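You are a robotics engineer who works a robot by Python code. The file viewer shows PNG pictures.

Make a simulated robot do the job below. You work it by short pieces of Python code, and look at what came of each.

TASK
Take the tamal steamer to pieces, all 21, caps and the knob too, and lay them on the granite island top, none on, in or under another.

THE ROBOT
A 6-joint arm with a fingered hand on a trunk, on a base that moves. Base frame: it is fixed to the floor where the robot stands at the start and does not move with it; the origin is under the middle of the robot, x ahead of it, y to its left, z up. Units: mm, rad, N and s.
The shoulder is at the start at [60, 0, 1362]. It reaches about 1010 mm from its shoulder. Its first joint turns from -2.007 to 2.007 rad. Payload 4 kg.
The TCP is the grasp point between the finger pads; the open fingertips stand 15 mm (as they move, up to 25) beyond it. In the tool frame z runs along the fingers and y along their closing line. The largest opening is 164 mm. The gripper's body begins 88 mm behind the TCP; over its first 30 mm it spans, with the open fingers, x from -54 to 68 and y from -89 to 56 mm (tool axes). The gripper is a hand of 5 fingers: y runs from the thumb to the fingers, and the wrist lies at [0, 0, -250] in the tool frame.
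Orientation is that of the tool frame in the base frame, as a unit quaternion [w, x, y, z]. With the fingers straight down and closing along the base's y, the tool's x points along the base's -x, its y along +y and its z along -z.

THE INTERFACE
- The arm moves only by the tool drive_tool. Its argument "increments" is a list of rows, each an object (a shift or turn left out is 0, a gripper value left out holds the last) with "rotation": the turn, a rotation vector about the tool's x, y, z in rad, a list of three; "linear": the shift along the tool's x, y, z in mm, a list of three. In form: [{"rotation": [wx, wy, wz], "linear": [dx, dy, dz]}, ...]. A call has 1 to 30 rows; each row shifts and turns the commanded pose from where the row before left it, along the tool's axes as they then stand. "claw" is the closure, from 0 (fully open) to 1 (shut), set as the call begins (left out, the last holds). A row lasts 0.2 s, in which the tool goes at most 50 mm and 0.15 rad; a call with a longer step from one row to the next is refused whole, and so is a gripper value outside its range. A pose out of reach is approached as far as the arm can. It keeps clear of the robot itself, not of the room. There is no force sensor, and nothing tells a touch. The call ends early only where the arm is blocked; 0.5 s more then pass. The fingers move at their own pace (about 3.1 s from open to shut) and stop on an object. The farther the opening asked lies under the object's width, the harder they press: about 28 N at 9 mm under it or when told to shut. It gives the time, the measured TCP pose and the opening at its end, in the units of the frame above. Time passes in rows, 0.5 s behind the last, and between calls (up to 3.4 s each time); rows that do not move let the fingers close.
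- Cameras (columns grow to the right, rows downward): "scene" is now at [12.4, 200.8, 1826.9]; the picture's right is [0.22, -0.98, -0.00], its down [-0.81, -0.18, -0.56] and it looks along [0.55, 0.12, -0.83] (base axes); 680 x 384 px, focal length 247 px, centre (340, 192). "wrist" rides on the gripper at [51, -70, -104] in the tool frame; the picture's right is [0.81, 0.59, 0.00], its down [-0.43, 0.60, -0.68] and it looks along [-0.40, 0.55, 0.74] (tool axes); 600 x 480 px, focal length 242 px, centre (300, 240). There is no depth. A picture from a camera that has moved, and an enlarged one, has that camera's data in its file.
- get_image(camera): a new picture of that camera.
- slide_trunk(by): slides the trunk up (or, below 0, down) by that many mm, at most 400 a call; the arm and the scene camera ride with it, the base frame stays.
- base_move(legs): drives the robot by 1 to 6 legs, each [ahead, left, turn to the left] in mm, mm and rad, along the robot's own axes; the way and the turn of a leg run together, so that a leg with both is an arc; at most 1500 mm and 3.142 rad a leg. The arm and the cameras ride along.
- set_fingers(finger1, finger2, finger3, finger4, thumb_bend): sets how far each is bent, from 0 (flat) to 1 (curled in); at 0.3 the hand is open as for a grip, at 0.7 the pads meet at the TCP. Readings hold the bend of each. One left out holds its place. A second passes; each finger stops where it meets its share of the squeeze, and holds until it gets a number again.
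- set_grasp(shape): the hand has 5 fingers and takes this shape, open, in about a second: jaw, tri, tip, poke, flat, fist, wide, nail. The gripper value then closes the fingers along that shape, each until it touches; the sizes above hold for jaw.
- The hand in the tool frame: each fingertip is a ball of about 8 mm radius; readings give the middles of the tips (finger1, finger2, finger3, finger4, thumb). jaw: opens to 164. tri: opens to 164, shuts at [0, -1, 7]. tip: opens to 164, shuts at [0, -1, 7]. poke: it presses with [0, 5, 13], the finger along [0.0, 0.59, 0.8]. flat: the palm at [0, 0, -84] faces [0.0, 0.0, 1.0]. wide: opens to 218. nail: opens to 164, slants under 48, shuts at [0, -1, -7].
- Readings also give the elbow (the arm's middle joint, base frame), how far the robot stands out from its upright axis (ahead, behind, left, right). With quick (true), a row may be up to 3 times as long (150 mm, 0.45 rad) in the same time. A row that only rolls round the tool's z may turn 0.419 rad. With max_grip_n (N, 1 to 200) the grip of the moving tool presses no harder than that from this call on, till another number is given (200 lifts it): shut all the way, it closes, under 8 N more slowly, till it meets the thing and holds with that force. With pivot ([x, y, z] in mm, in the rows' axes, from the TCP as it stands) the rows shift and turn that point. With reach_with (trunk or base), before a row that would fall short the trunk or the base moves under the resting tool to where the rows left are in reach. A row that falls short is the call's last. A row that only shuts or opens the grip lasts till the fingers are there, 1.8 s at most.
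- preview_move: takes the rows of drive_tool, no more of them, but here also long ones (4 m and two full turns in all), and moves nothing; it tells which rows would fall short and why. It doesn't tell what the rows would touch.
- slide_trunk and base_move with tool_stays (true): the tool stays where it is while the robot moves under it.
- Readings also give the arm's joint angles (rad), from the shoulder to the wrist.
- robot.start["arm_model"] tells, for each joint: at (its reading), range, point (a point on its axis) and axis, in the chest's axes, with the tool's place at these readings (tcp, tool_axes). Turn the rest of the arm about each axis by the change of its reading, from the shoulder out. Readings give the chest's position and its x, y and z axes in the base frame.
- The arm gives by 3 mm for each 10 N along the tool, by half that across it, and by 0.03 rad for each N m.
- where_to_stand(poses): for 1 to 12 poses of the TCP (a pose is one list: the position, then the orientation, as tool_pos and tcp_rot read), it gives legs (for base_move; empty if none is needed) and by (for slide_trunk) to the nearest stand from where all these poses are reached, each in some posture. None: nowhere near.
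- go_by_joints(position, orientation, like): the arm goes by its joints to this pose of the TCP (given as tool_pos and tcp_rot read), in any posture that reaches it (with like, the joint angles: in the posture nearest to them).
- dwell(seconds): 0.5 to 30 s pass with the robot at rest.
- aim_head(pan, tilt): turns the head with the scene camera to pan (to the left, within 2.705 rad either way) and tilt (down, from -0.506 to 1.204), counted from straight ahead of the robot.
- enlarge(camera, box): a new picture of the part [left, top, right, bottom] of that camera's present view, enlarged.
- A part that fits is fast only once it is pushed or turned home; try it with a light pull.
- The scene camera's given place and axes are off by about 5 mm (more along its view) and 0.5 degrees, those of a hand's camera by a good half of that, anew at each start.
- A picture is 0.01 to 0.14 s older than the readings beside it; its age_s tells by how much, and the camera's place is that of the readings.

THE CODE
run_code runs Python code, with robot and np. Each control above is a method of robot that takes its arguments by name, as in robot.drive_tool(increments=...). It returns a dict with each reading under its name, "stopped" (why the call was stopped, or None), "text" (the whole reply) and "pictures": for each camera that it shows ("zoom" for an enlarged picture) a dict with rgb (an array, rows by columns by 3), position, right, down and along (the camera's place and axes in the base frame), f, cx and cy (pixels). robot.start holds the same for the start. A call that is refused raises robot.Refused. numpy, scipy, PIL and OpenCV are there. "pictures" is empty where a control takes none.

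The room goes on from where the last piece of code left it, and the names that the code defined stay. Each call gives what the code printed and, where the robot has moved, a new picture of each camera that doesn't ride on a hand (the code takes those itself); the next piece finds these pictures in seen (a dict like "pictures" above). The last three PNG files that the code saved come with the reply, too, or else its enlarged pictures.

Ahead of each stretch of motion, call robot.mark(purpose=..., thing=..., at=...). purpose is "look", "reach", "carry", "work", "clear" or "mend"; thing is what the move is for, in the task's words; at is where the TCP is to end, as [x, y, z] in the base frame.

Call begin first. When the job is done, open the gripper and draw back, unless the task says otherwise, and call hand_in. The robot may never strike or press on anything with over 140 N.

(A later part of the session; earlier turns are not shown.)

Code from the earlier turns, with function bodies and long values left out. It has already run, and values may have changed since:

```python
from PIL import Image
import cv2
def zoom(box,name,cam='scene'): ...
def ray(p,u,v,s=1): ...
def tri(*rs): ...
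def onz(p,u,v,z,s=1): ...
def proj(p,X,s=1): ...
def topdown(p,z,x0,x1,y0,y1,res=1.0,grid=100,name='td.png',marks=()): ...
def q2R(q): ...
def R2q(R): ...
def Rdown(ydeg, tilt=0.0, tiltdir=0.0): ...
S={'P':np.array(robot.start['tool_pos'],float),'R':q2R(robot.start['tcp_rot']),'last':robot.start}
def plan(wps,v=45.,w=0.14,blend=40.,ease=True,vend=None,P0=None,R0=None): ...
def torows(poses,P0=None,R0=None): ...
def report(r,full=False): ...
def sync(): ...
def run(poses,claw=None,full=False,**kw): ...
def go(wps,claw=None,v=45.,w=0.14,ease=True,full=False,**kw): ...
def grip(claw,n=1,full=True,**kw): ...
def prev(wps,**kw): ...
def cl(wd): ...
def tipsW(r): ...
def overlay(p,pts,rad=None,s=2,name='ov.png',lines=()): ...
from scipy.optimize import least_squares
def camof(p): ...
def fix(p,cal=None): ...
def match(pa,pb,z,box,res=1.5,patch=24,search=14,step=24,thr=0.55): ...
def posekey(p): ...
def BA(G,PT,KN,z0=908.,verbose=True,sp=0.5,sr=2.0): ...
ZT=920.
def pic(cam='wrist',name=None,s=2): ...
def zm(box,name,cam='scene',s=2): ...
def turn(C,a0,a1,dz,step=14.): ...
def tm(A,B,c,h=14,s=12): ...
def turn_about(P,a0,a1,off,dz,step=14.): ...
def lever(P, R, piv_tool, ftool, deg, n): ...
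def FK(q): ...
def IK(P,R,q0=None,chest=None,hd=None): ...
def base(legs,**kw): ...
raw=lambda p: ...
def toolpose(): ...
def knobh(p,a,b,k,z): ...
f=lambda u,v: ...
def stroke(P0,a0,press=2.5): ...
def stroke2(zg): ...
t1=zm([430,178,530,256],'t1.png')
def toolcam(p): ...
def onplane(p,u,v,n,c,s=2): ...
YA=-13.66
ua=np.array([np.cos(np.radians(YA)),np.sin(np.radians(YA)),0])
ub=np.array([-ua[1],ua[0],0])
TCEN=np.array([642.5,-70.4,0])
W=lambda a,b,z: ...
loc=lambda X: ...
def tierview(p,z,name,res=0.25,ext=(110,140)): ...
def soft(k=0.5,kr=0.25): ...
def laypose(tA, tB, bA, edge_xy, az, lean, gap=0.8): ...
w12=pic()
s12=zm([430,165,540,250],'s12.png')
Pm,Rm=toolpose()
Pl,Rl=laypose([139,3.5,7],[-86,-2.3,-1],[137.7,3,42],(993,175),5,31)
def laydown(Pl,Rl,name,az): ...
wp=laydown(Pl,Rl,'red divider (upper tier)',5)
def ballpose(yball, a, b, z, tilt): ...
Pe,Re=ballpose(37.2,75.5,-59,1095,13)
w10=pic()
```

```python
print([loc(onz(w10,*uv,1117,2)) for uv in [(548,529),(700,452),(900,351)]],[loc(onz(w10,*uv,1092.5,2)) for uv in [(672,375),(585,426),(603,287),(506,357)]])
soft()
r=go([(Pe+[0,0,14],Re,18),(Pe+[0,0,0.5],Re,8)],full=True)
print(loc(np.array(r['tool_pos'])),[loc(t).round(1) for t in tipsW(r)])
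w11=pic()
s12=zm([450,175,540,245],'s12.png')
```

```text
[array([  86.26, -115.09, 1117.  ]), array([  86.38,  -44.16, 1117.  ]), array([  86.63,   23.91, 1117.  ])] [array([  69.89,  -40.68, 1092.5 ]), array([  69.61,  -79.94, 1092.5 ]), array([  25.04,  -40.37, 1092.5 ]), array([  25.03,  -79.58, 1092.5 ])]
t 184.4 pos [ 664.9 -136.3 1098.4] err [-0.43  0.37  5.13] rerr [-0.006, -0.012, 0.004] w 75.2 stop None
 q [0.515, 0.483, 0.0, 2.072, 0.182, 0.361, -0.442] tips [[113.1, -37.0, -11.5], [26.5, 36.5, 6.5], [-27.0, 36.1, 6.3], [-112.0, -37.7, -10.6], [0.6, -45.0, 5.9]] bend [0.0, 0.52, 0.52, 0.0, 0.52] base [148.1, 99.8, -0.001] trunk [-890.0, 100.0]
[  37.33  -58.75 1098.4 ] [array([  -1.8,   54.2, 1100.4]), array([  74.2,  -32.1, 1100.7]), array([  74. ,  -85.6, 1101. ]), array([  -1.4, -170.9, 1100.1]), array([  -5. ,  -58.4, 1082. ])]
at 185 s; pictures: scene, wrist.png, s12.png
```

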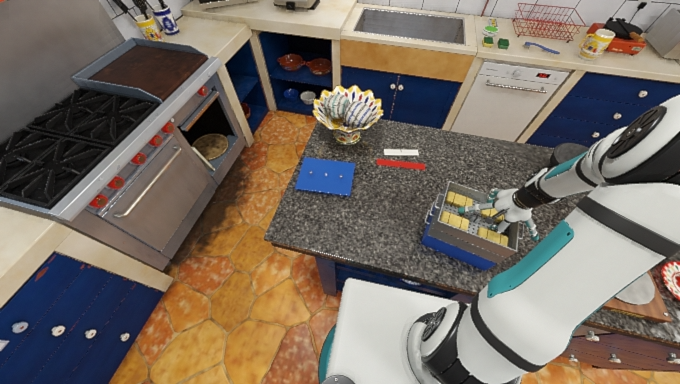

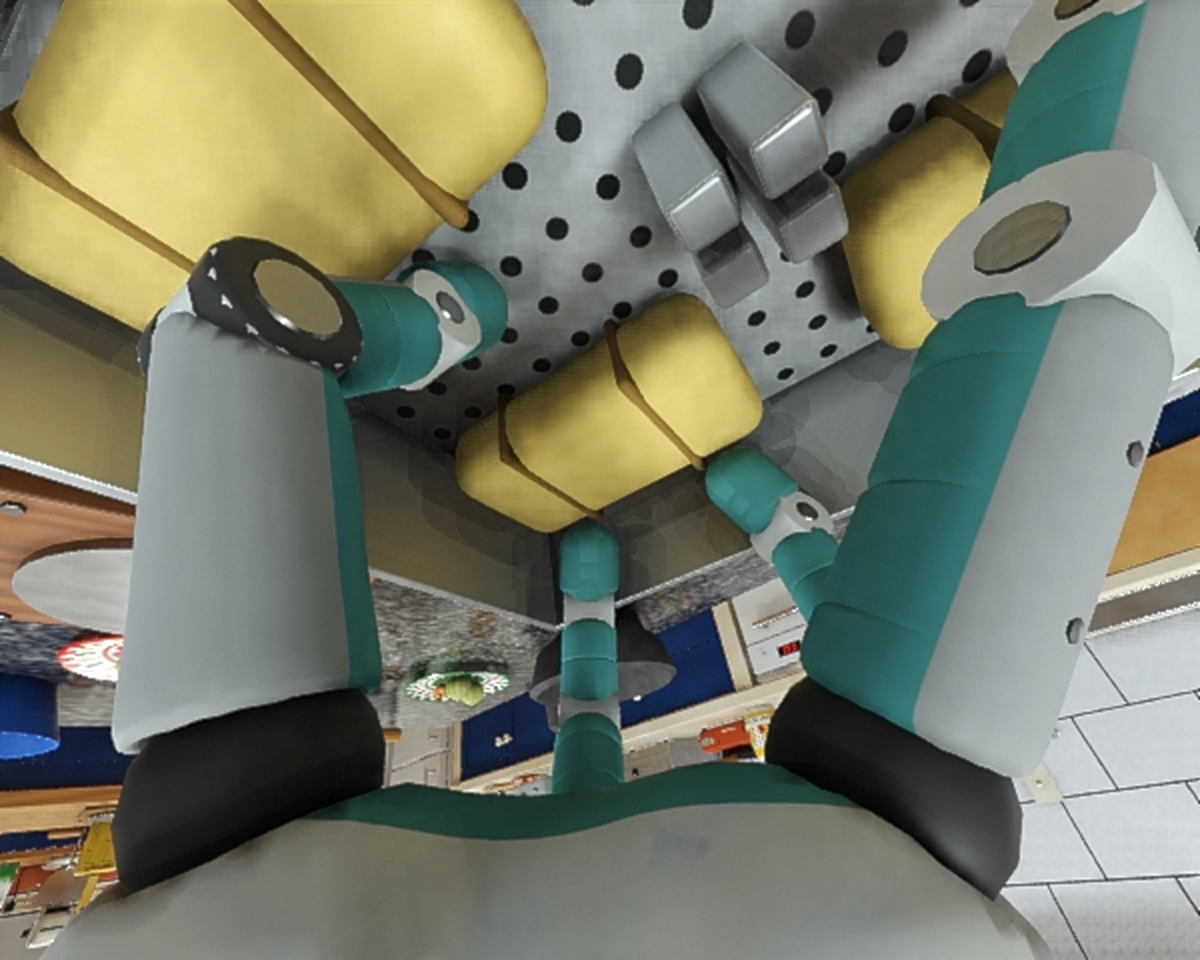

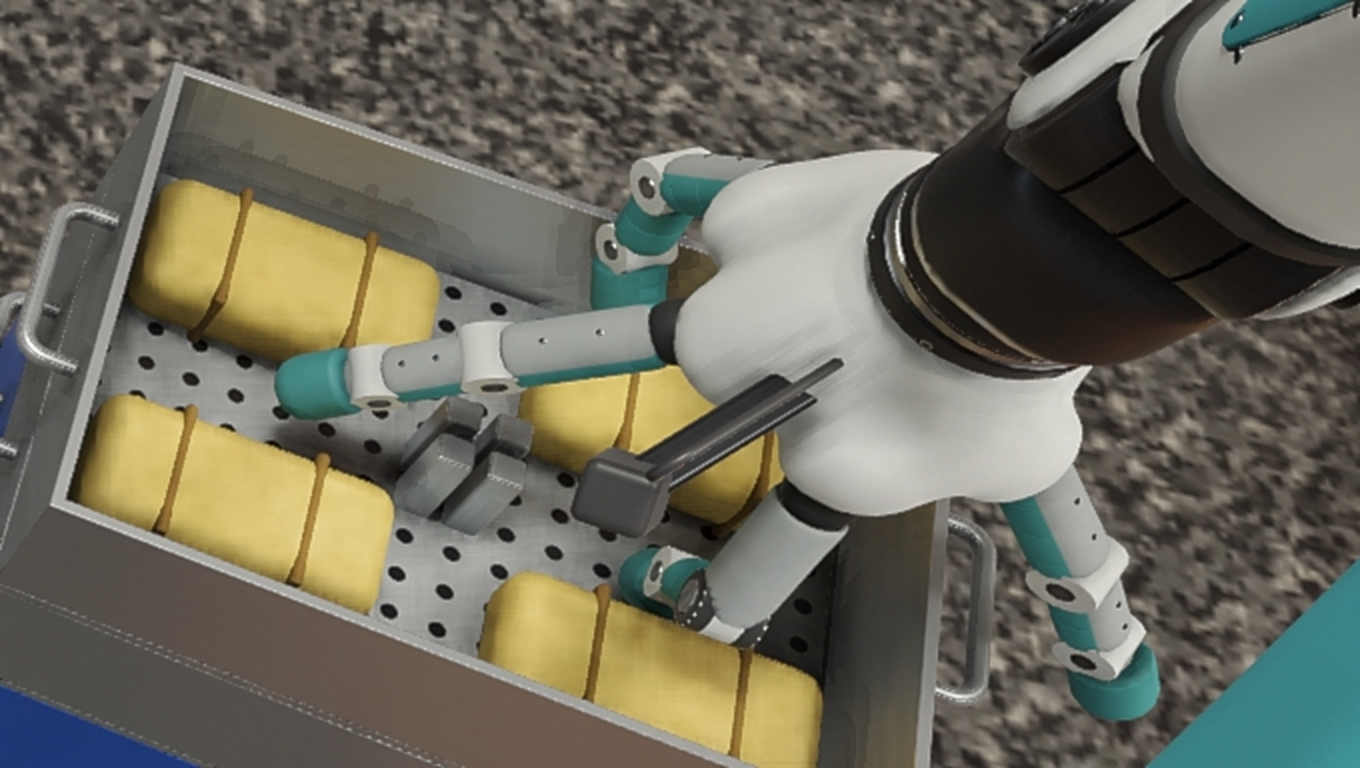

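```python
robot.mark(purpose='work',thing='tamal (upper tier, far right)',at=(Pe-9*ua).tolist())
P=S['P'].copy()
r=run([(P-3*ua+[0,0,1],Re),(P-6*ua+[0,0,1.5],Re),(P-9*ua+[0,0,1.5],Re)],full=True)
print(loc(np.array(r['tool_pos'])),[loc(t).round(1) for t in tipsW(r)])
w11=pic()
tierview(w11,1092.5,'tv1.png')
```

```text
t 185.9 pos [ 658.5 -135.8 1097.9] err [ 1.91 -1.26  3.13] rerr [-0.004, -0.008, 0.003] w 77.4 stop None
 q [0.518, 0.471, 0.0, 2.093, 0.185, 0.356, -0.45] tips [[113.1, -37.0, -11.5], [27.3, 41.2, 6.4], [-26.9, 41.4, 6.8], [-112.0, -37.7, -10.6], [-0.6, -45.7, 6.8]] bend [0.0, 0.5, 0.5, 0.0, 0.52] base [148.3, 99.7, -0.001] trunk [-890.0, 100.0]
[  30.99  -59.77 1097.9 ] [array([  -8. ,   53.2, 1100.2]), array([  72.5,  -32.4, 1101.2]), array([  72.9,  -86.6, 1101. ]), array([  -7.8, -171.9, 1099.6]), array([ -11.9,  -60.5, 1080.6])]
at 186 s; pictures: scene, wrist.png, tv1.png
```

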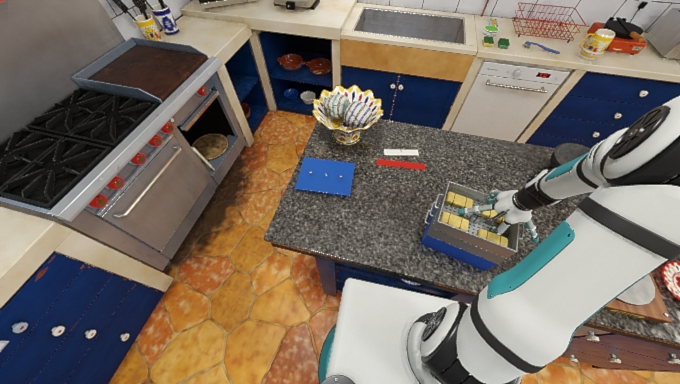

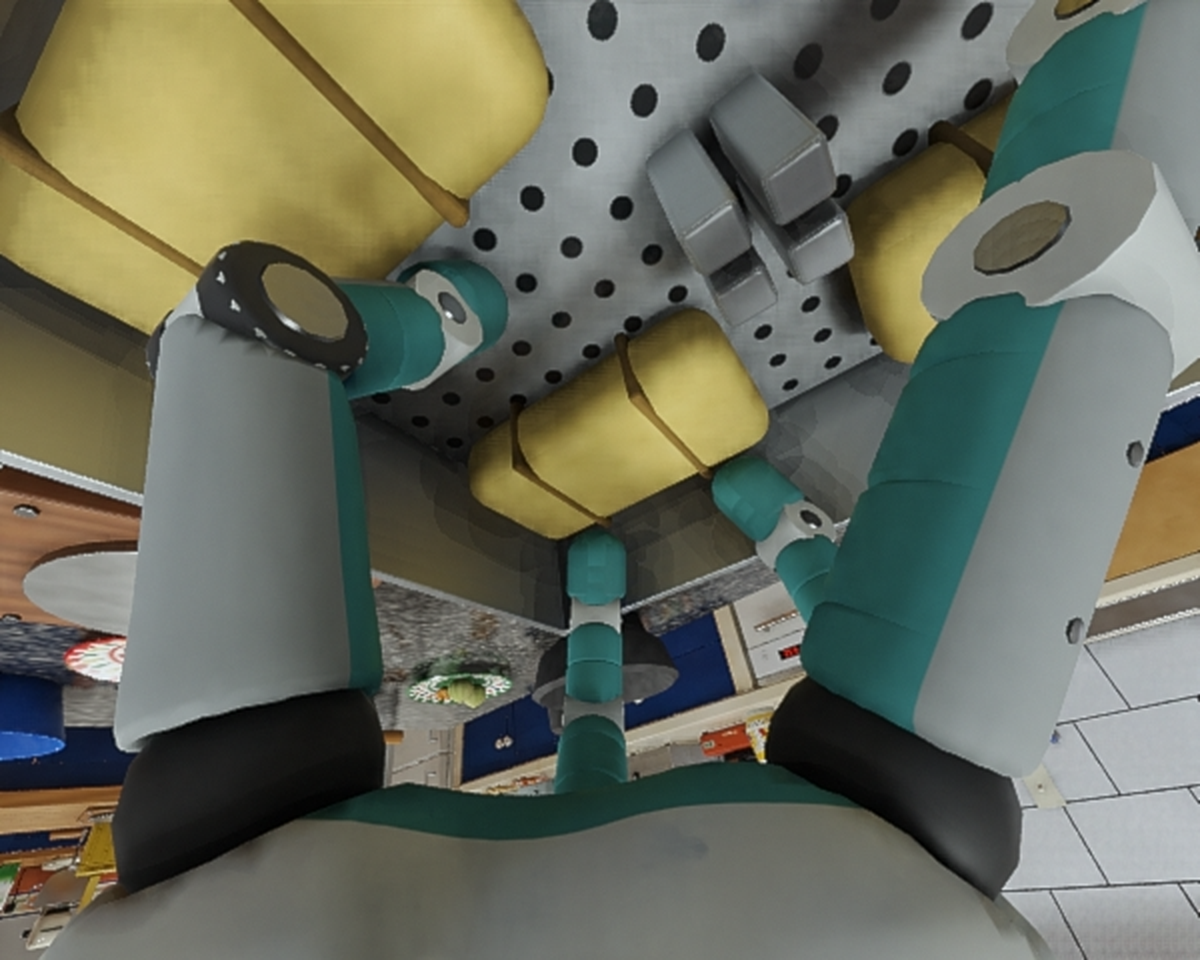

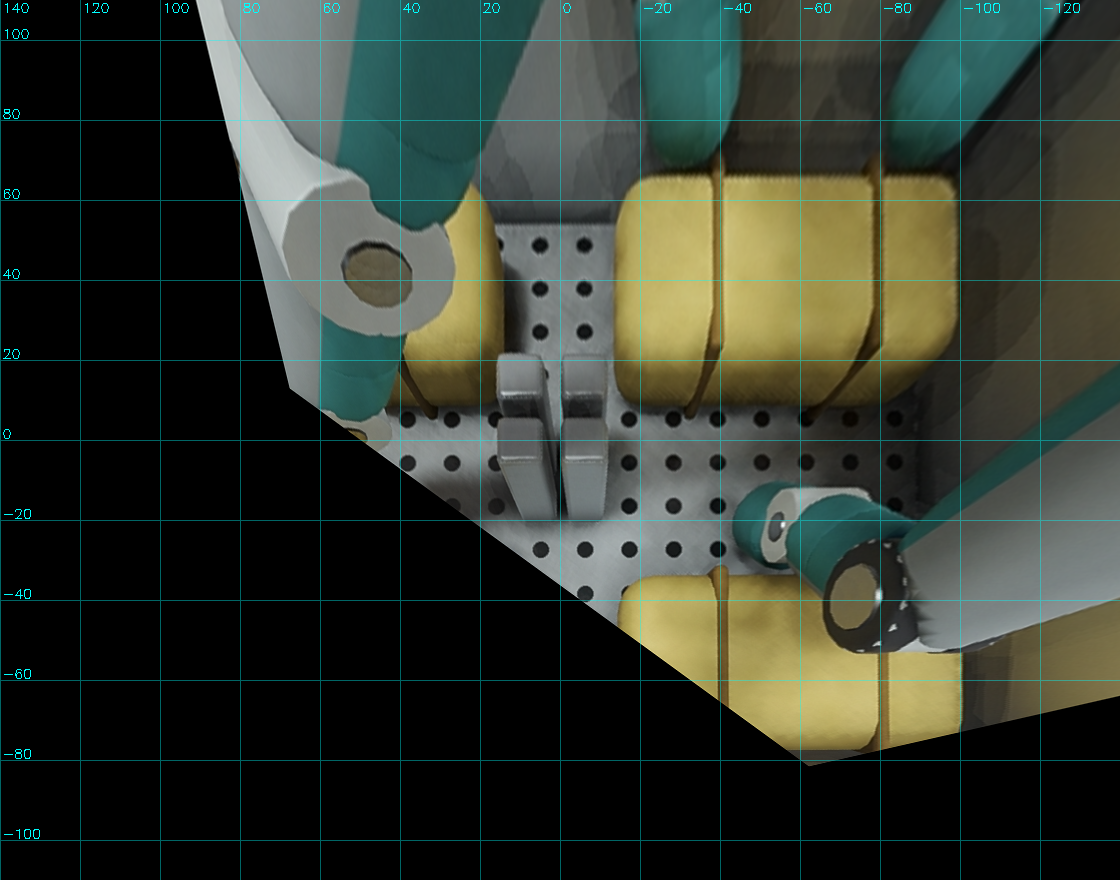

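```python
P=S['P'].copy()
r=run([(P+[0,0,2],Re)]*2,claw=cl(56),full=True)
print(loc(np.array(r['tool_pos'])),[loc(t).round(1) for t in tipsW(r)])
w11=pic()
tierview(w11,1092.5,'tv1.png')
```

```text
t 186.8 pos [ 656.8 -134.5 1099. ] err [0.21 0.04 2.23] rerr [-0.0, -0.006, -0.004] w 65.8 stop None
 q [0.52, 0.468, 0.0, 2.091, 0.188, 0.363, -0.445] tips [[111.4, -35.6, -9.4], [25.1, 35.6, 5.5], [-26.3, 36.2, 5.5], [-112.5, -36.6, -10.0], [0.1, -34.2, 5.2]] bend [0.04, 0.53, 0.52, 0.0, 0.56] base [148.1, 99.8, -0.001] trunk [-890.0, 100.0]
[  29.03  -58.91 1099.  ] [array([  -7.3,   52.6, 1100.1]), array([  65. ,  -34. , 1101.9]), array([  65.4,  -85.4, 1102. ]), array([  -9.4, -171.3, 1100.2]), array([  -3. ,  -58.7, 1086.1])]
at 187 s; pictures: scene, wrist.png, tv1.png
```

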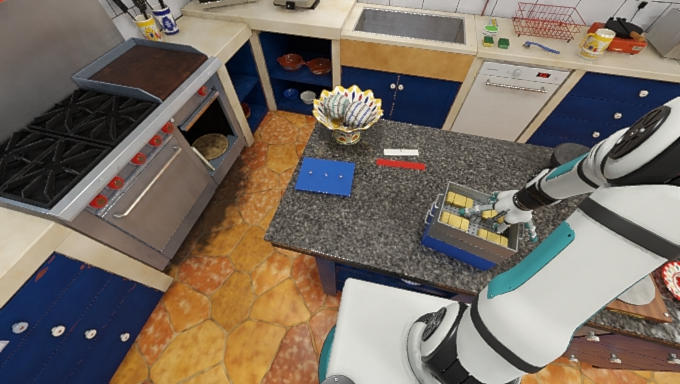

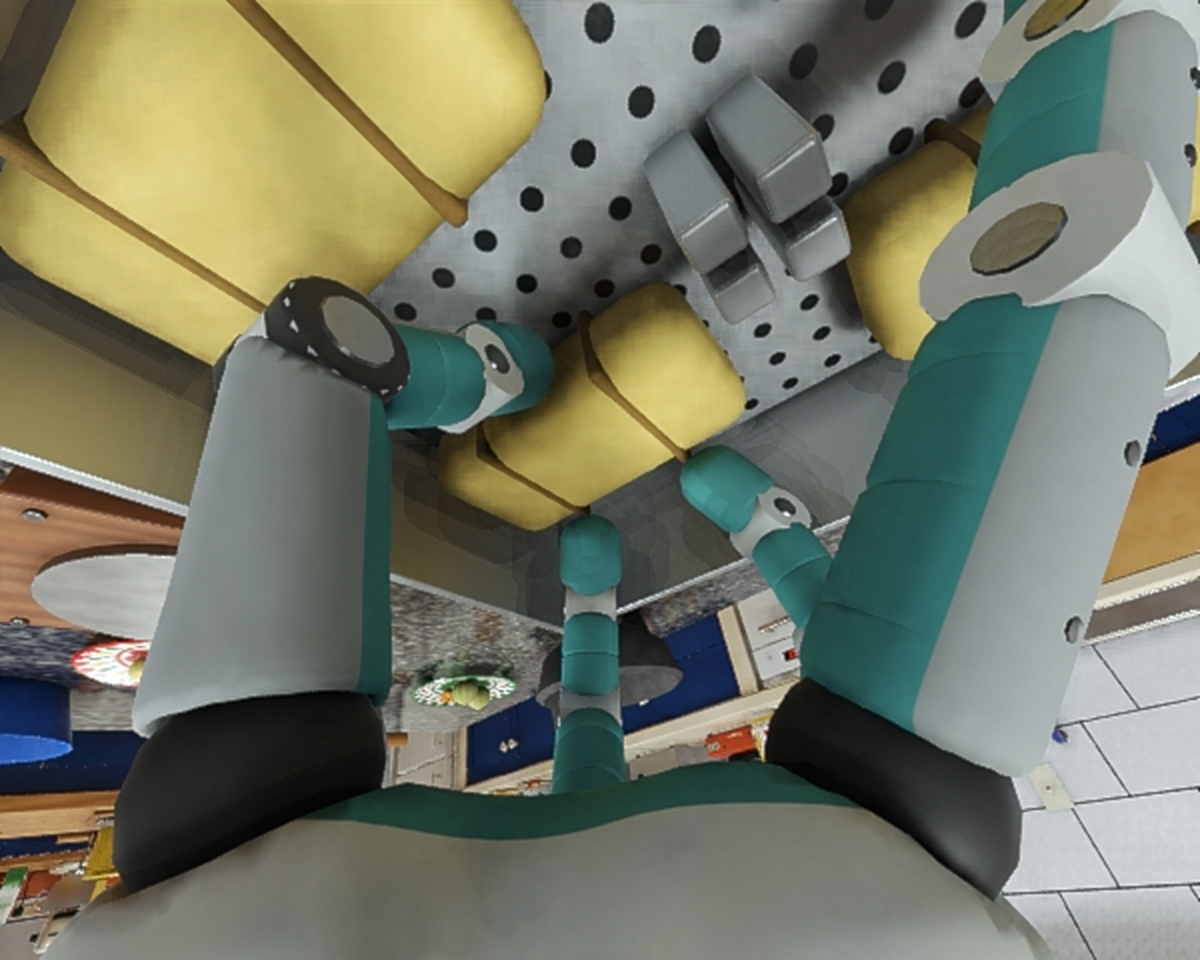

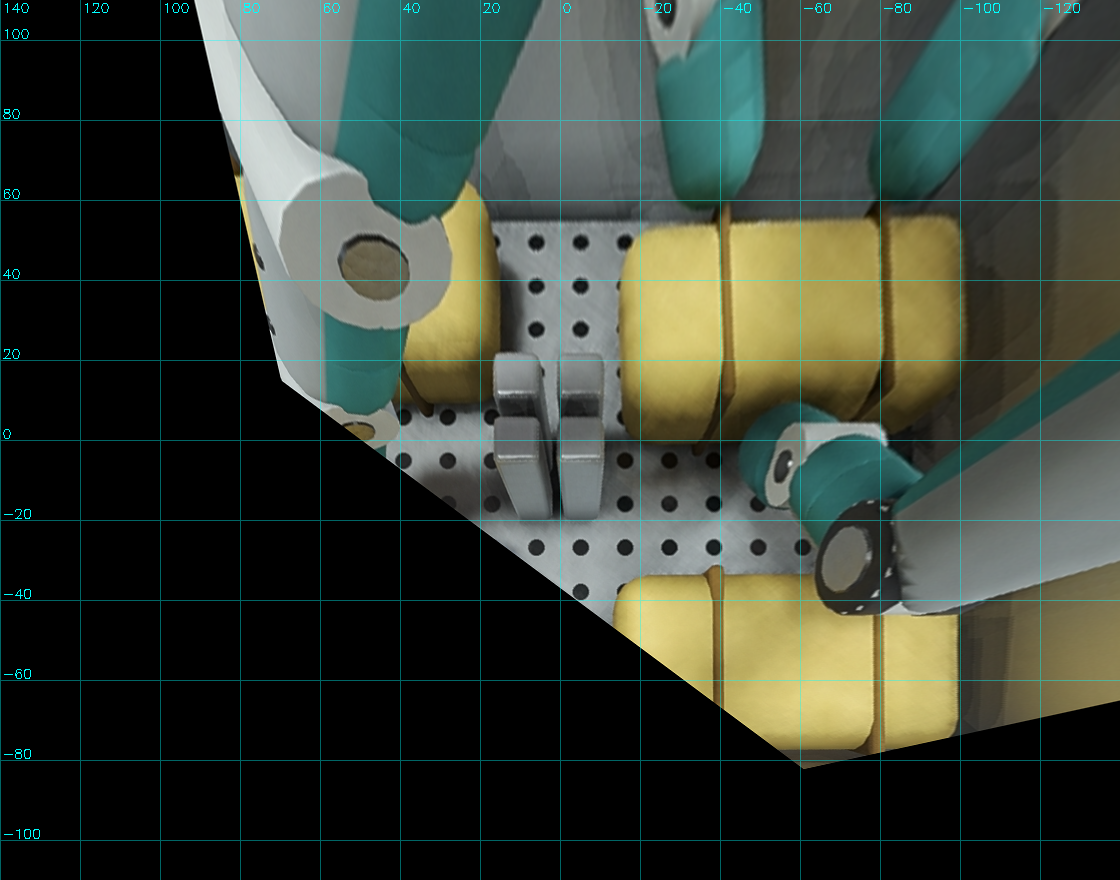

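```python
P1,R1=ballpose(33,72,-59.5,1103.5,12)
P2,R2=ballpose(33,72,-59.5,1091.5,11)
P3,R3=ballpose(33,65,-59.5,1084,3)
print(loc(P2+R2@np.array([0,-41,6.3])),loc(P3+R3@np.array([0,-41,6.3])))
r=run([(S['P']+[0,0,4],Re),(P1,R1),((P1+P2)/2,R2),(P2,R2)],claw=cl(66),full=True)
print([loc(t).round(1) for t in tipsW(r)])
```

```text
[  -0.64  -59.5  1077.38] [  -8.9   -59.5  1080.13]
t 188.3 pos [ 664.5 -136.6 1091.8] err [-1.27  0.69  0.41] rerr [0.0, -0.002, -0.005] w 65.5 stop None
 q [0.51, 0.51, 0.0, 2.035, 0.133, 0.412, -0.384] tips [[113.4, -36.3, -10.8], [24.2, 32.2, 7.5], [-23.6, 32.2, 5.2], [-113.6, -35.7, -10.7], [0.1, -41.5, 7.2]] bend [0.0, 0.54, 0.54, 0.0, 0.54] base [148.1, 99.8, -0.001] trunk [-890.0, 100.0]
[array([  -0.1,   54.5, 1095.5]), array([  70.2,  -35.1, 1090.7]), array([  69.5,  -82.9, 1092.9]), array([  -0.7, -172.5, 1095.3]), array([  -2.3,  -58.8, 1076.7])]
at 188 s; pictures: scene
```

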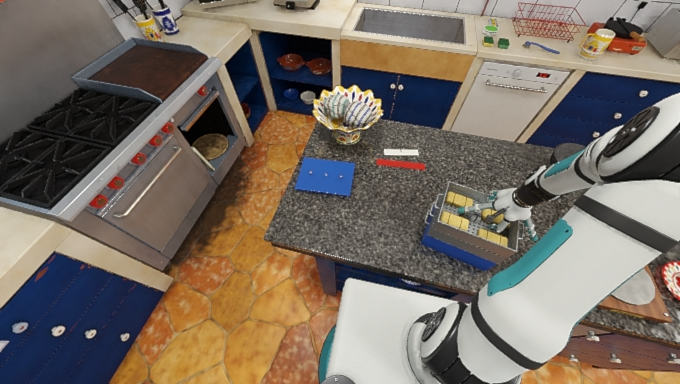

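```python
r=go([(P3,R3,6)],w=0.06)
print([loc(t).round(1) for t in tipsW(r)])
r=grip(1.0,n=2,max_grip_n=10)
print([loc(t).round(1) for t in tipsW(r)])
robot.mark(purpose='carry',thing='tamal (upper tier, far right)',at=[770,-360,940])
P=S['P'].copy()
r=go([(P+[0,0,12],R3,8),(P+[0,0,65],Rdown(YA,1.5,YA),20)],full=True)
w11=pic()
s12=zm([450,165,550,245],'s12.png')
```

```text
t 189.4 pos [ 659.4 -136.3 1088.4] err [ 0.13 -0.59 -0.16] rerr [-0.001, -0.0, 0.0] w 66.5 stop None
[array([  -4.9,   53.4, 1097.2]), array([  65.5,  -36. , 1084.4]), array([  66. ,  -84.3, 1083.9]), array([  -4.2, -173.6, 1097.3]), array([  -9.1,  -60. , 1079. ])]
t 191.8 pos [ 659.8 -136.1 1088.2] err [ 0.53 -0.39 -0.36] rerr [-0.002, 0.001, 0.003] w 52.3 stop None
 q [0.49, 0.56, 0.0, 1.941, 0.019, 0.59, -0.269] tips [[89.4, -28.7, 5.0], [18.7, 27.3, 6.0], [-18.5, 28.4, 5.1], [-94.0, -30.0, 3.2], [-0.3, -32.0, 6.4]] bend [0.27, 0.58, 0.58, 0.23, 0.58] base [148.1, 99.7, -0.001] trunk [-890.0, 100.0]
[array([   3.7,   29.5, 1081.5]), array([  59.8,  -41. , 1083.6]), array([  61. ,  -78.2, 1084.6]), array([   2.8, -153.9, 1083.7]), array([   0.7,  -60.2, 1080.2])]
t 193.5 pos [ 661.  -135.6 1153.5] err [ 1.73  0.11 -0.06] rerr [0.005, 0.001, 0.0] w 52.2 stop None
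 q [0.489, 0.449, 0.0, 1.909, 0.014, 0.763, -0.26] tips [[89.4, -28.7, 5.0], [20.2, 26.9, 6.4], [-20.0, 27.1, 5.8], [-88.9, -28.6, 5.1], [-0.3, -32.0, 6.4]] bend [0.27, 0.58, 0.58, 0.27, 0.58] base [148.1, 99.8, -0.001] trunk [-890.0, 100.0]
at 193 s; pictures: scene, wrist.png, s12.png
```

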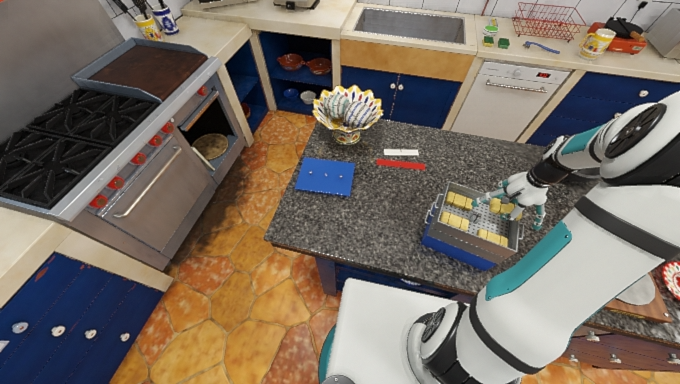

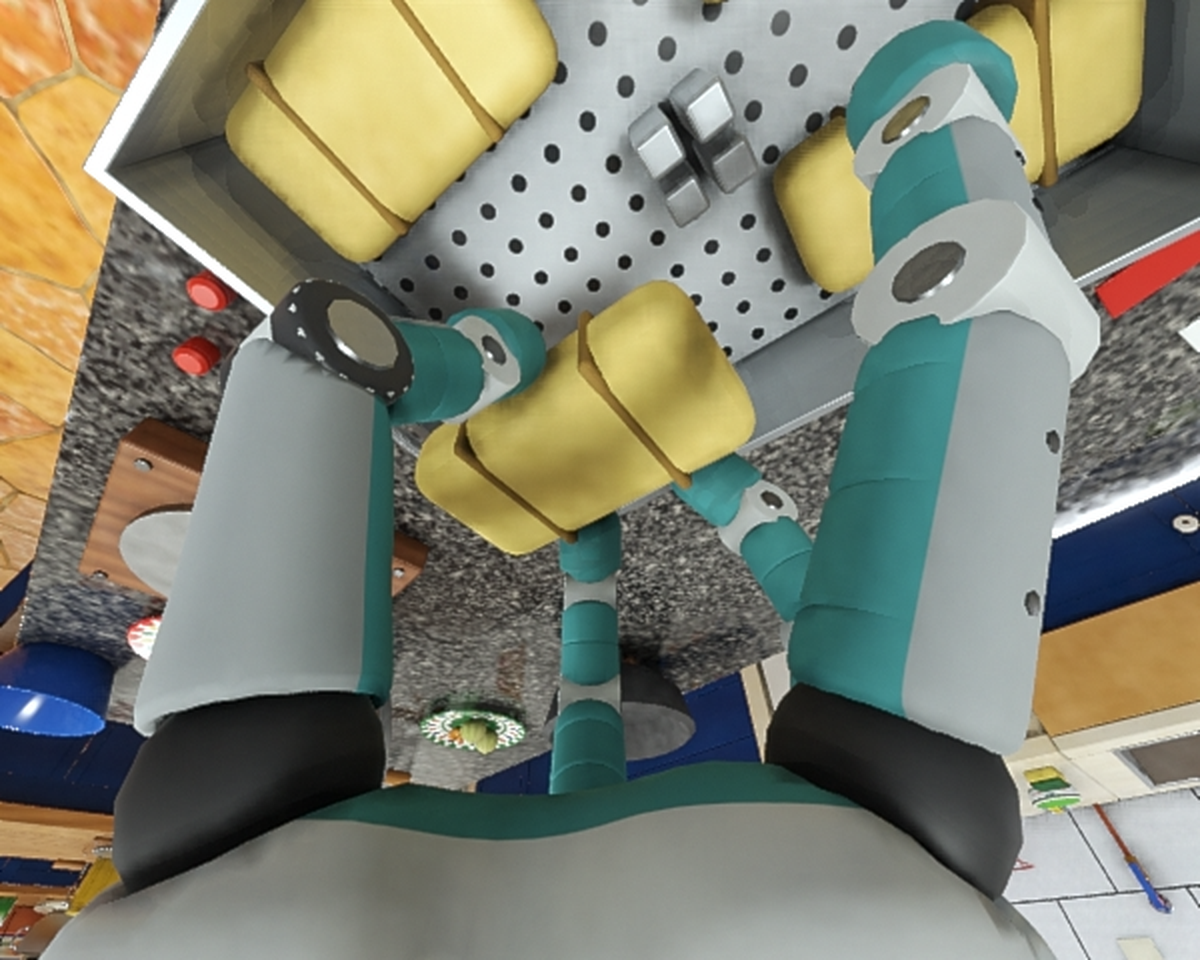

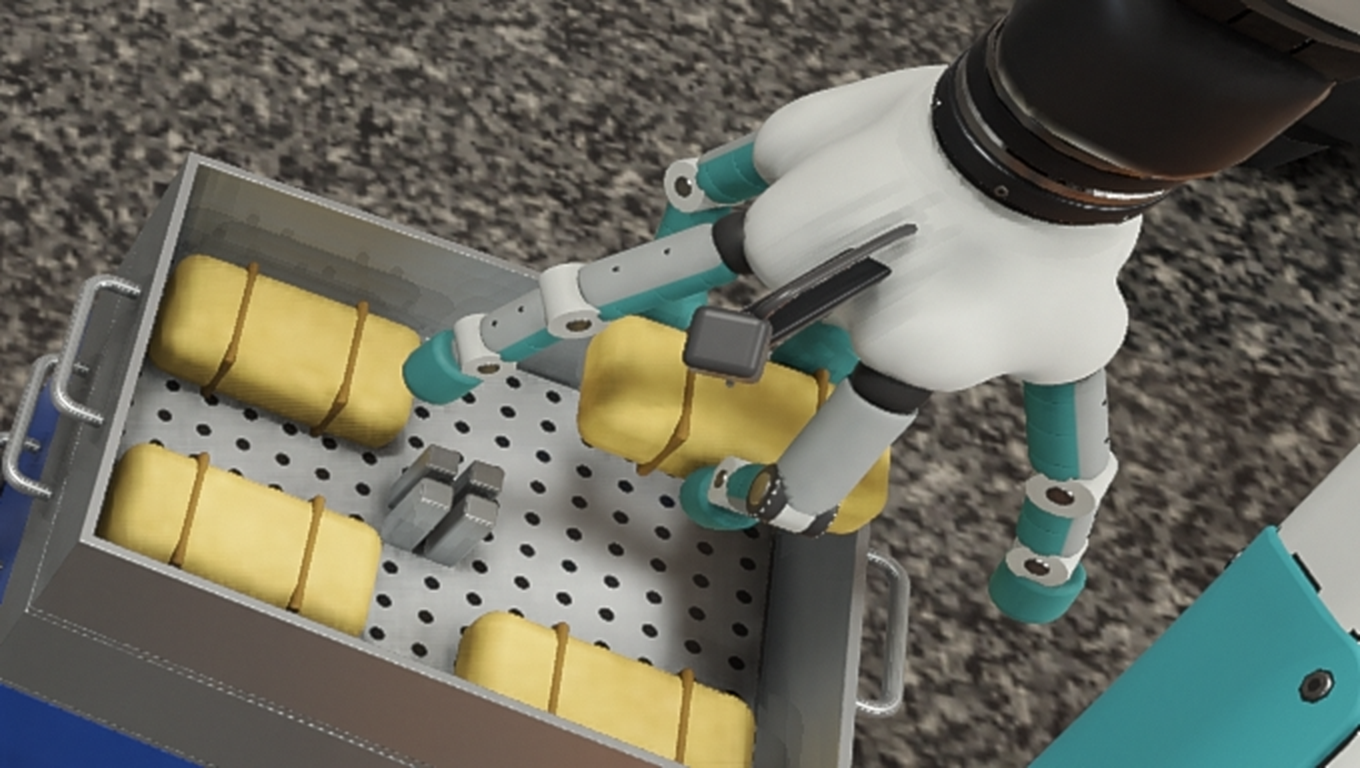

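```python
tierview(w11,1086,'tv1.png')
def place(x,y,yaw,tilt,h,via,name,opening=66):
    R=Rdown(yaw,tilt,yaw); robot.mark(purpose='carry',thing=name,at=[x,y,ZT+h])
    soft()
    r=go(via+[([x,y,ZT+h+45],R),([x,y,ZT+h+12],R,22)])
    soft(0.6,0.2)
    r=go([([x,y,ZT+h],R,7)],full=False)
    robot.mark(purpose='clear',thing=name,at=[x,y,ZT+h+50])
    r=grip(cl(opening),full=False)
    return R
Rp=place(770,-352,-10,3,19,[([700,-260,1160],Rdown(-12,2,-12)),([760,-345,1100],Rdown(-10,3,-10))],'tamal (upper tier, far right)')
w11=pic()
```

```text
t 196.9 pos [ 772.6 -350.2  950.4] err [ 2.6  1.8 -0.6] rerr [-0.001, 0.001, -0.001] w 51.9 stop None
t 198.7 pos [ 768.3 -351.1  939.1] err [-1.7  0.9  0.1] rerr [-0.001, 0.001, -0.001] w 52.1 stop None
t 200.2 pos [ 769.4 -351.1  938.7] err [-0.6  0.9 -0.3] rerr [0.0, -0.0, -0.001] w 67.2 stop None
at 200 s; pictures: scene, tv1.png, wrist.png
```

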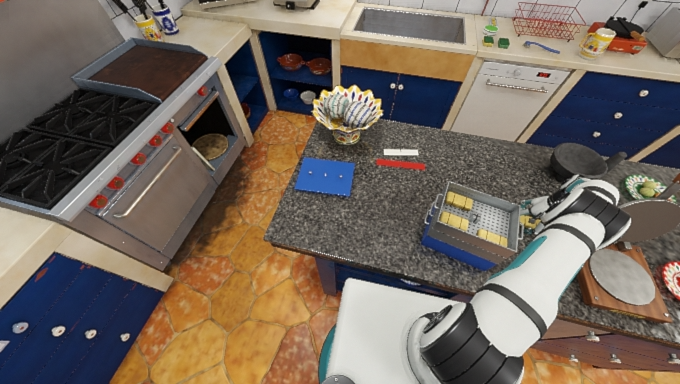

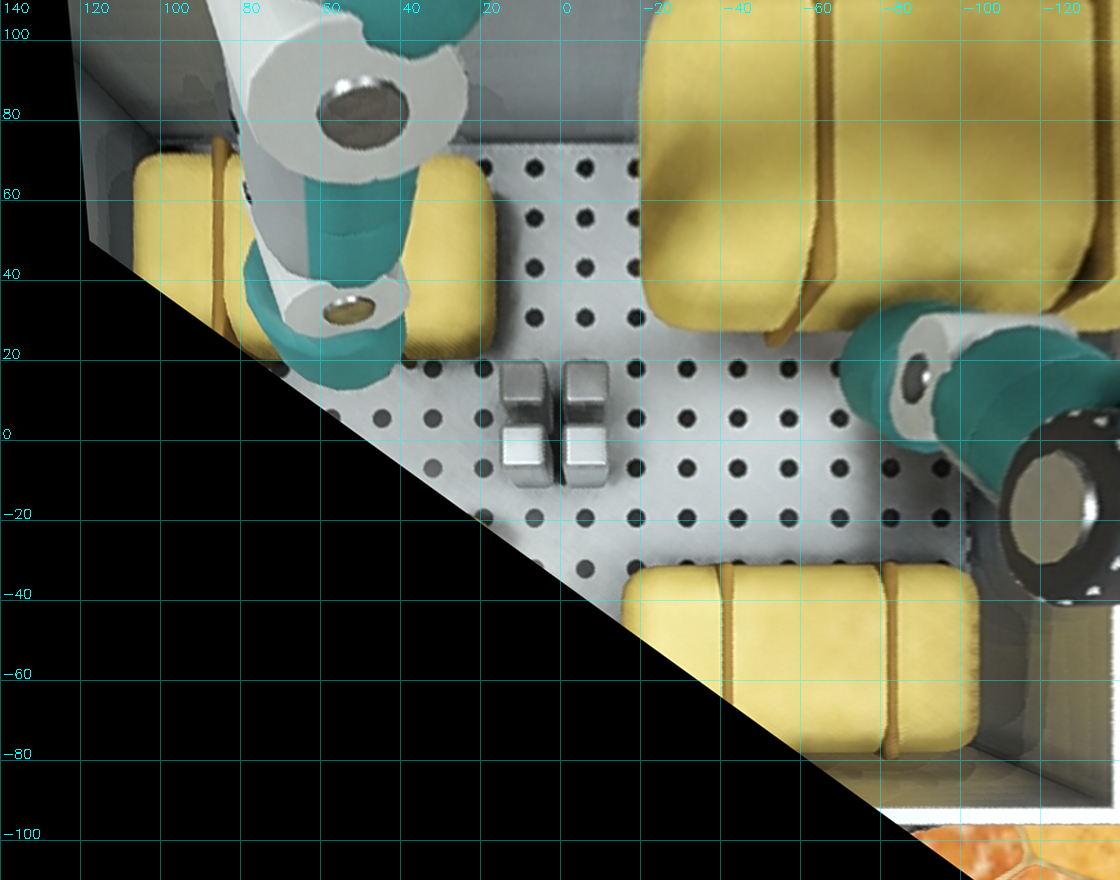

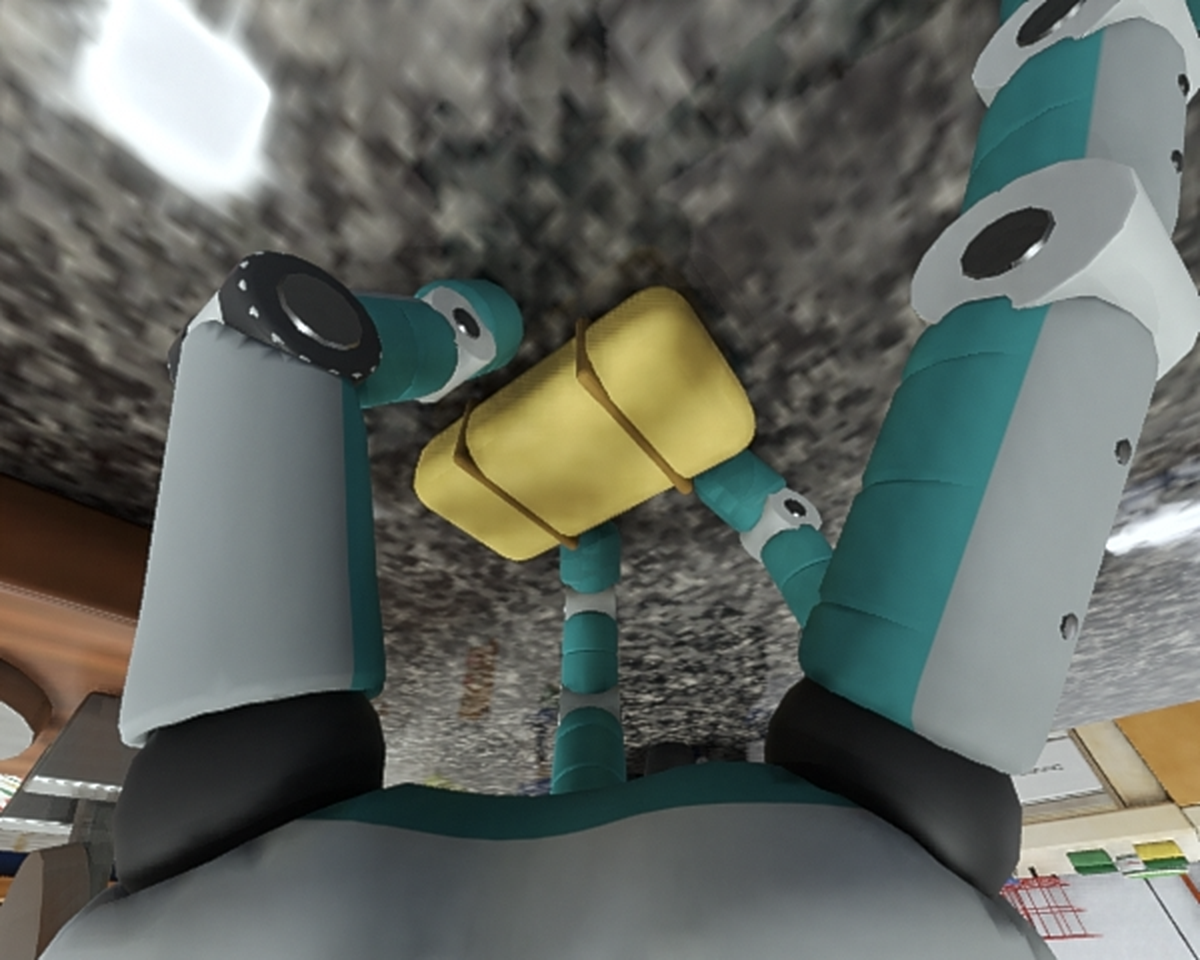

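```python
from scipy.spatial import ConvexHull
_d=np.array([[np.cos(t)*np.cos(p),np.sin(t)*np.cos(p),np.sin(p)] for t in np.radians(np.arange(0,360,15)) for p in np.radians(np.arange(-75,76,15))]+[[0,0,1],[0,0,-1]])
def tamal_pts(L=45.3,Wd=24.2,H=12.5,rho=9.5):
    return np.sign(_d)*(np.array([Wd,L,H])-rho)+rho*_d
TP=tamal_pts()
def ymask(p):
    h=cv2.cvtColor(cv2.GaussianBlur(p['rgb'],(0,0),.7),cv2.COLOR_RGB2HSV)
    m=((h[...,0]>=16)&(h[...,0]<=32)&(h[...,1]>=85)&(h[...,2]>=55)).astype('u1')
    return cv2.morphologyEx(m,cv2.MORPH_OPEN,np.ones((5,5),'u1'))
def projN(p,X):
    V=X-p['position'];z=V@p['along'];return np.stack([V@p['right']/z*p['f']+p['cx'],V@p['down']/z*p['f']+p['cy']],1)
def tam_hull(p,x,zf):
    c,s=np.cos(np.radians(x[2])),np.sin(np.radians(x[2]));A=x[0]+c*TP[:,0]-s*TP[:,1];B=x[1]+s*TP[:,0]+c*TP[:,1]
    uv=projN(p,TCEN+np.outer(A,ua)+np.outer(B,ub)+np.outer(zf+12.5+TP[:,2],[0,0,1]));return ConvexHull(uv),uv
def fit_tamal(ps,x0,zf,name=None):
    data=[]
    for p in ps:
        cs,_=cv2.findContours(ymask(p),cv2.RETR_EXTERNAL,cv2.CHAIN_APPROX_NONE);pts=np.concatenate([c[:,0] for c in cs]).astype(float)+.5
        h,w=p['rgb'].shape[:2];pts=pts[(pts[:,0]>3)&(pts[:,1]>3)&(pts[:,0]<w-3)&(pts[:,1]<h-3)]
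        sc=((W(x0[0],x0[1],zf+12)-p['position'])@p['along'])/p['f'];data.append((p,pts[::2],sc))
    def sd(x):
        out=[]
        for p,pts,sc in data:
            H,_=tam_hull(p,x,zf);out.append(((pts@H.equations[:,:2].T+H.equations[:,2]).max(1)+.5)*sc)
        return np.concatenate(out)
    best=None
    for da in (-10,-5,0,5,10):
        x=np.array(x0,float)+[da,0,0]
        for s in (4,1.5):
            x=least_squares(lambda x:(lambda d:d/np.sqrt(d*d+s*s))(sd(x)),x,diff_step=None,x_scale=3.,max_nfev=25).x
        n=int((np.abs(sd(x))<1.2).sum())
        if best is None or n>best[0]: best=(n,x)
    n,x=best
    if name:
        p=ps[0];im=cv2.resize(p['rgb'],None,fx=1.5,fy=1.5,interpolation=cv2.INTER_CUBIC);H,uv=tam_hull(p,x,zf)
        cv2.polylines(im,[(uv[H.vertices]*1.5).round().astype(np.int32)],True,(255,0,255),1);Image.fromarray(im).save(name)
    return x,n
for x0 in ([44.5,-61,0],[-44.5,-61,0],[44.5,61,0],[-44.5,61,0]): print(x0,fit_tamal([w10],x0,1068.5,'f1.png' if x0[:2]==[44.5,-61] else None),fit_tamal([t1],x0,1068.5),fit_tamal([w12],x0,1068.5))
print(fit_tamal([s12],[-55,-61,0],1068.5,'f2.png'))
```

```text
[44.5, -61, 0] (array([ 48.46, -60.84,   1.61]), 126) (array([ 49.22, -61.66,   0.21]), 108) (array([ 53.92, -62.17,  13.16]), 20)
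[-44.5, -61, 0] (array([-42.44, -61.48,   0.11]), 143) (array([-43.9 , -61.41,   0.46]), 118) (array([-42.98, -60.99,  -0.07]), 139)
[44.5, 61, 0] (array([47.36, 62.28,  0.63]), 108) (array([49.19, 61.2 , -0.23]), 106) (array([46.06, 30.34,  0.23]), 53)
[-44.5, 61, 0] (array([47.39, 23.66, -1.56]), 123) (array([-43.77,  62.26,   0.23]), 81) (array([-43.28,  63.3 ,   0.27]), 107)
(array([-55.9 , -60.88,   1.73]), 91)
at 200 s; pictures: f1.png, f2.png
```

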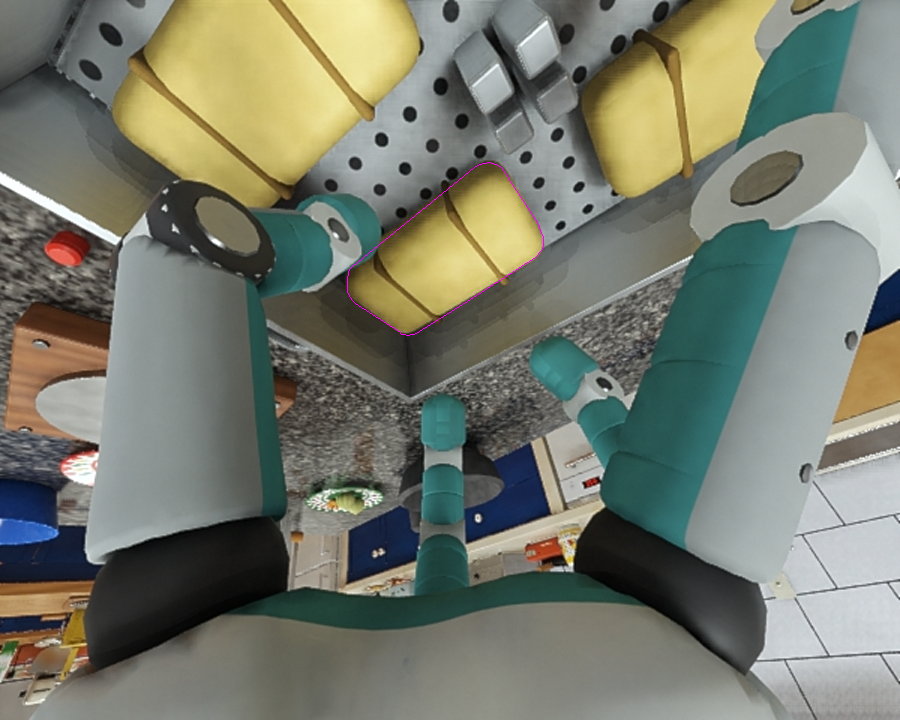

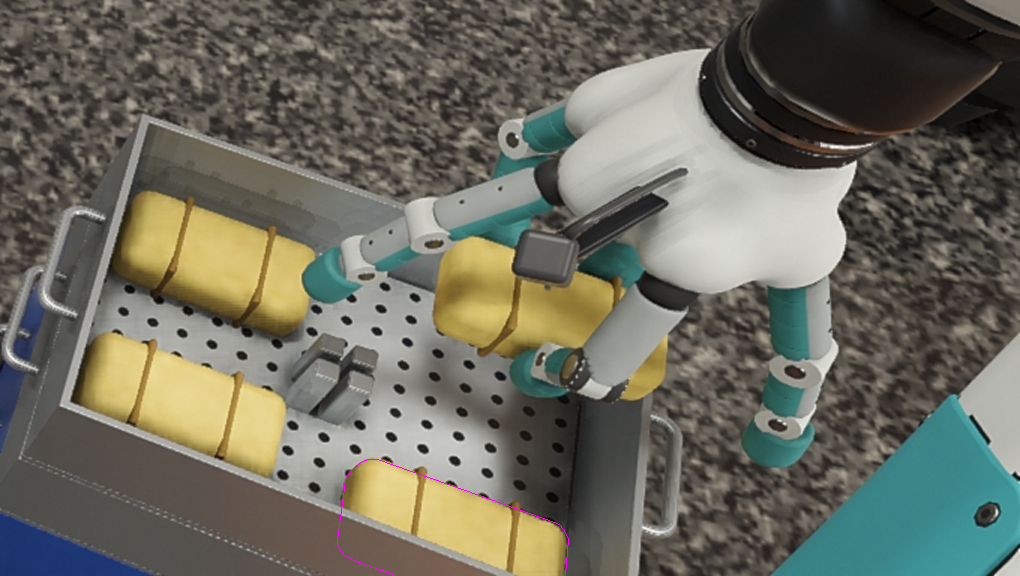

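```python
ZF=1070.; ZB=ZF+32.  # floor of the tier; fingertip middle when it stands on a tamal
Pd,Rd=ballpose(-60,-58,-61,ZB-2.5,0)
robot.mark(purpose='reach',thing='tamal (upper tier, near right)',at=Pd.tolist())
soft()
r=go([([770,-352,985],Rp,30)],ease=False)
r=go([([755,-335,1130],Rdown(-11,1,-11)),([690,-220,1172],Rd),(Pd+[0,0,55],Rd),(Pd+[0,0,20],Rd,22)],claw=cl(104))
w11=pic(name='/tmp/x.png'); print(fit_tamal([w11],[-56,-61,0],ZF,'f1.png'))
soft(0.6,0.2)
r=go([(Pd,Rd,8)]); print([loc(t).round(1) for t in tipsW(r)])
robot.mark(purpose='work',thing='tamal (upper tier, near right)',at=(Pd+14*ua).tolist())
r=run([(Pd+k*ua-0.1*k*ub,Rd) for k in (3,7,11,14)],claw=cl(66)); print([loc(t).round(1) for t in tipsW(r)])
w11=pic(name='/tmp/x.png'); print(fit_tamal([w11],[-30,-61,0],ZF,'f2.png'))
```

```text
t 201.1 pos [ 766.4 -352.6  984.6] err [-3.6 -0.6 -0.4] rerr [-0.001, 0.001, -0.001] w 67.2 stop None
t 204.4 pos [ 628.7 -131.  1126.1] err [-1.34 -0.85  0.3 ] rerr [0.0, 0.0, 0.0] w 103.2 stop None
(array([-55.9 , -62.53,   0.22]), 167)
t 205.8 pos [ 628.6 -131.  1108.3] err [-1.44 -0.85  2.5 ] rerr [0.002, 0.007, 0.0] w 103.6 stop None
[array([ -35.8,   49.8, 1119.9]), array([  48.7,  -27.2, 1102.4]), array([  48.6,  -96.9, 1100.5]), array([ -34.8, -175.4, 1119.4]), array([ -59.3,  -62.1, 1103.5])]
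t 207.0 pos [ 643.2 -135.1 1109.1] err [-0.11 -0.29  3.3 ] rerr [0.001, 0.008, 0.0] w 69.1 stop None
[array([ -20.7,   49.3, 1120.6]), array([  49.1,  -39.4, 1103.2]), array([  48.8,  -86.7, 1102.3]), array([ -20.7, -175.8, 1120.5]), array([ -25.8,  -62.6, 1104.4])]
(array([-50.18, -60.09,   0.03]), 141)
at 207 s; pictures: scene, f1.png, x.png, f2.png
```

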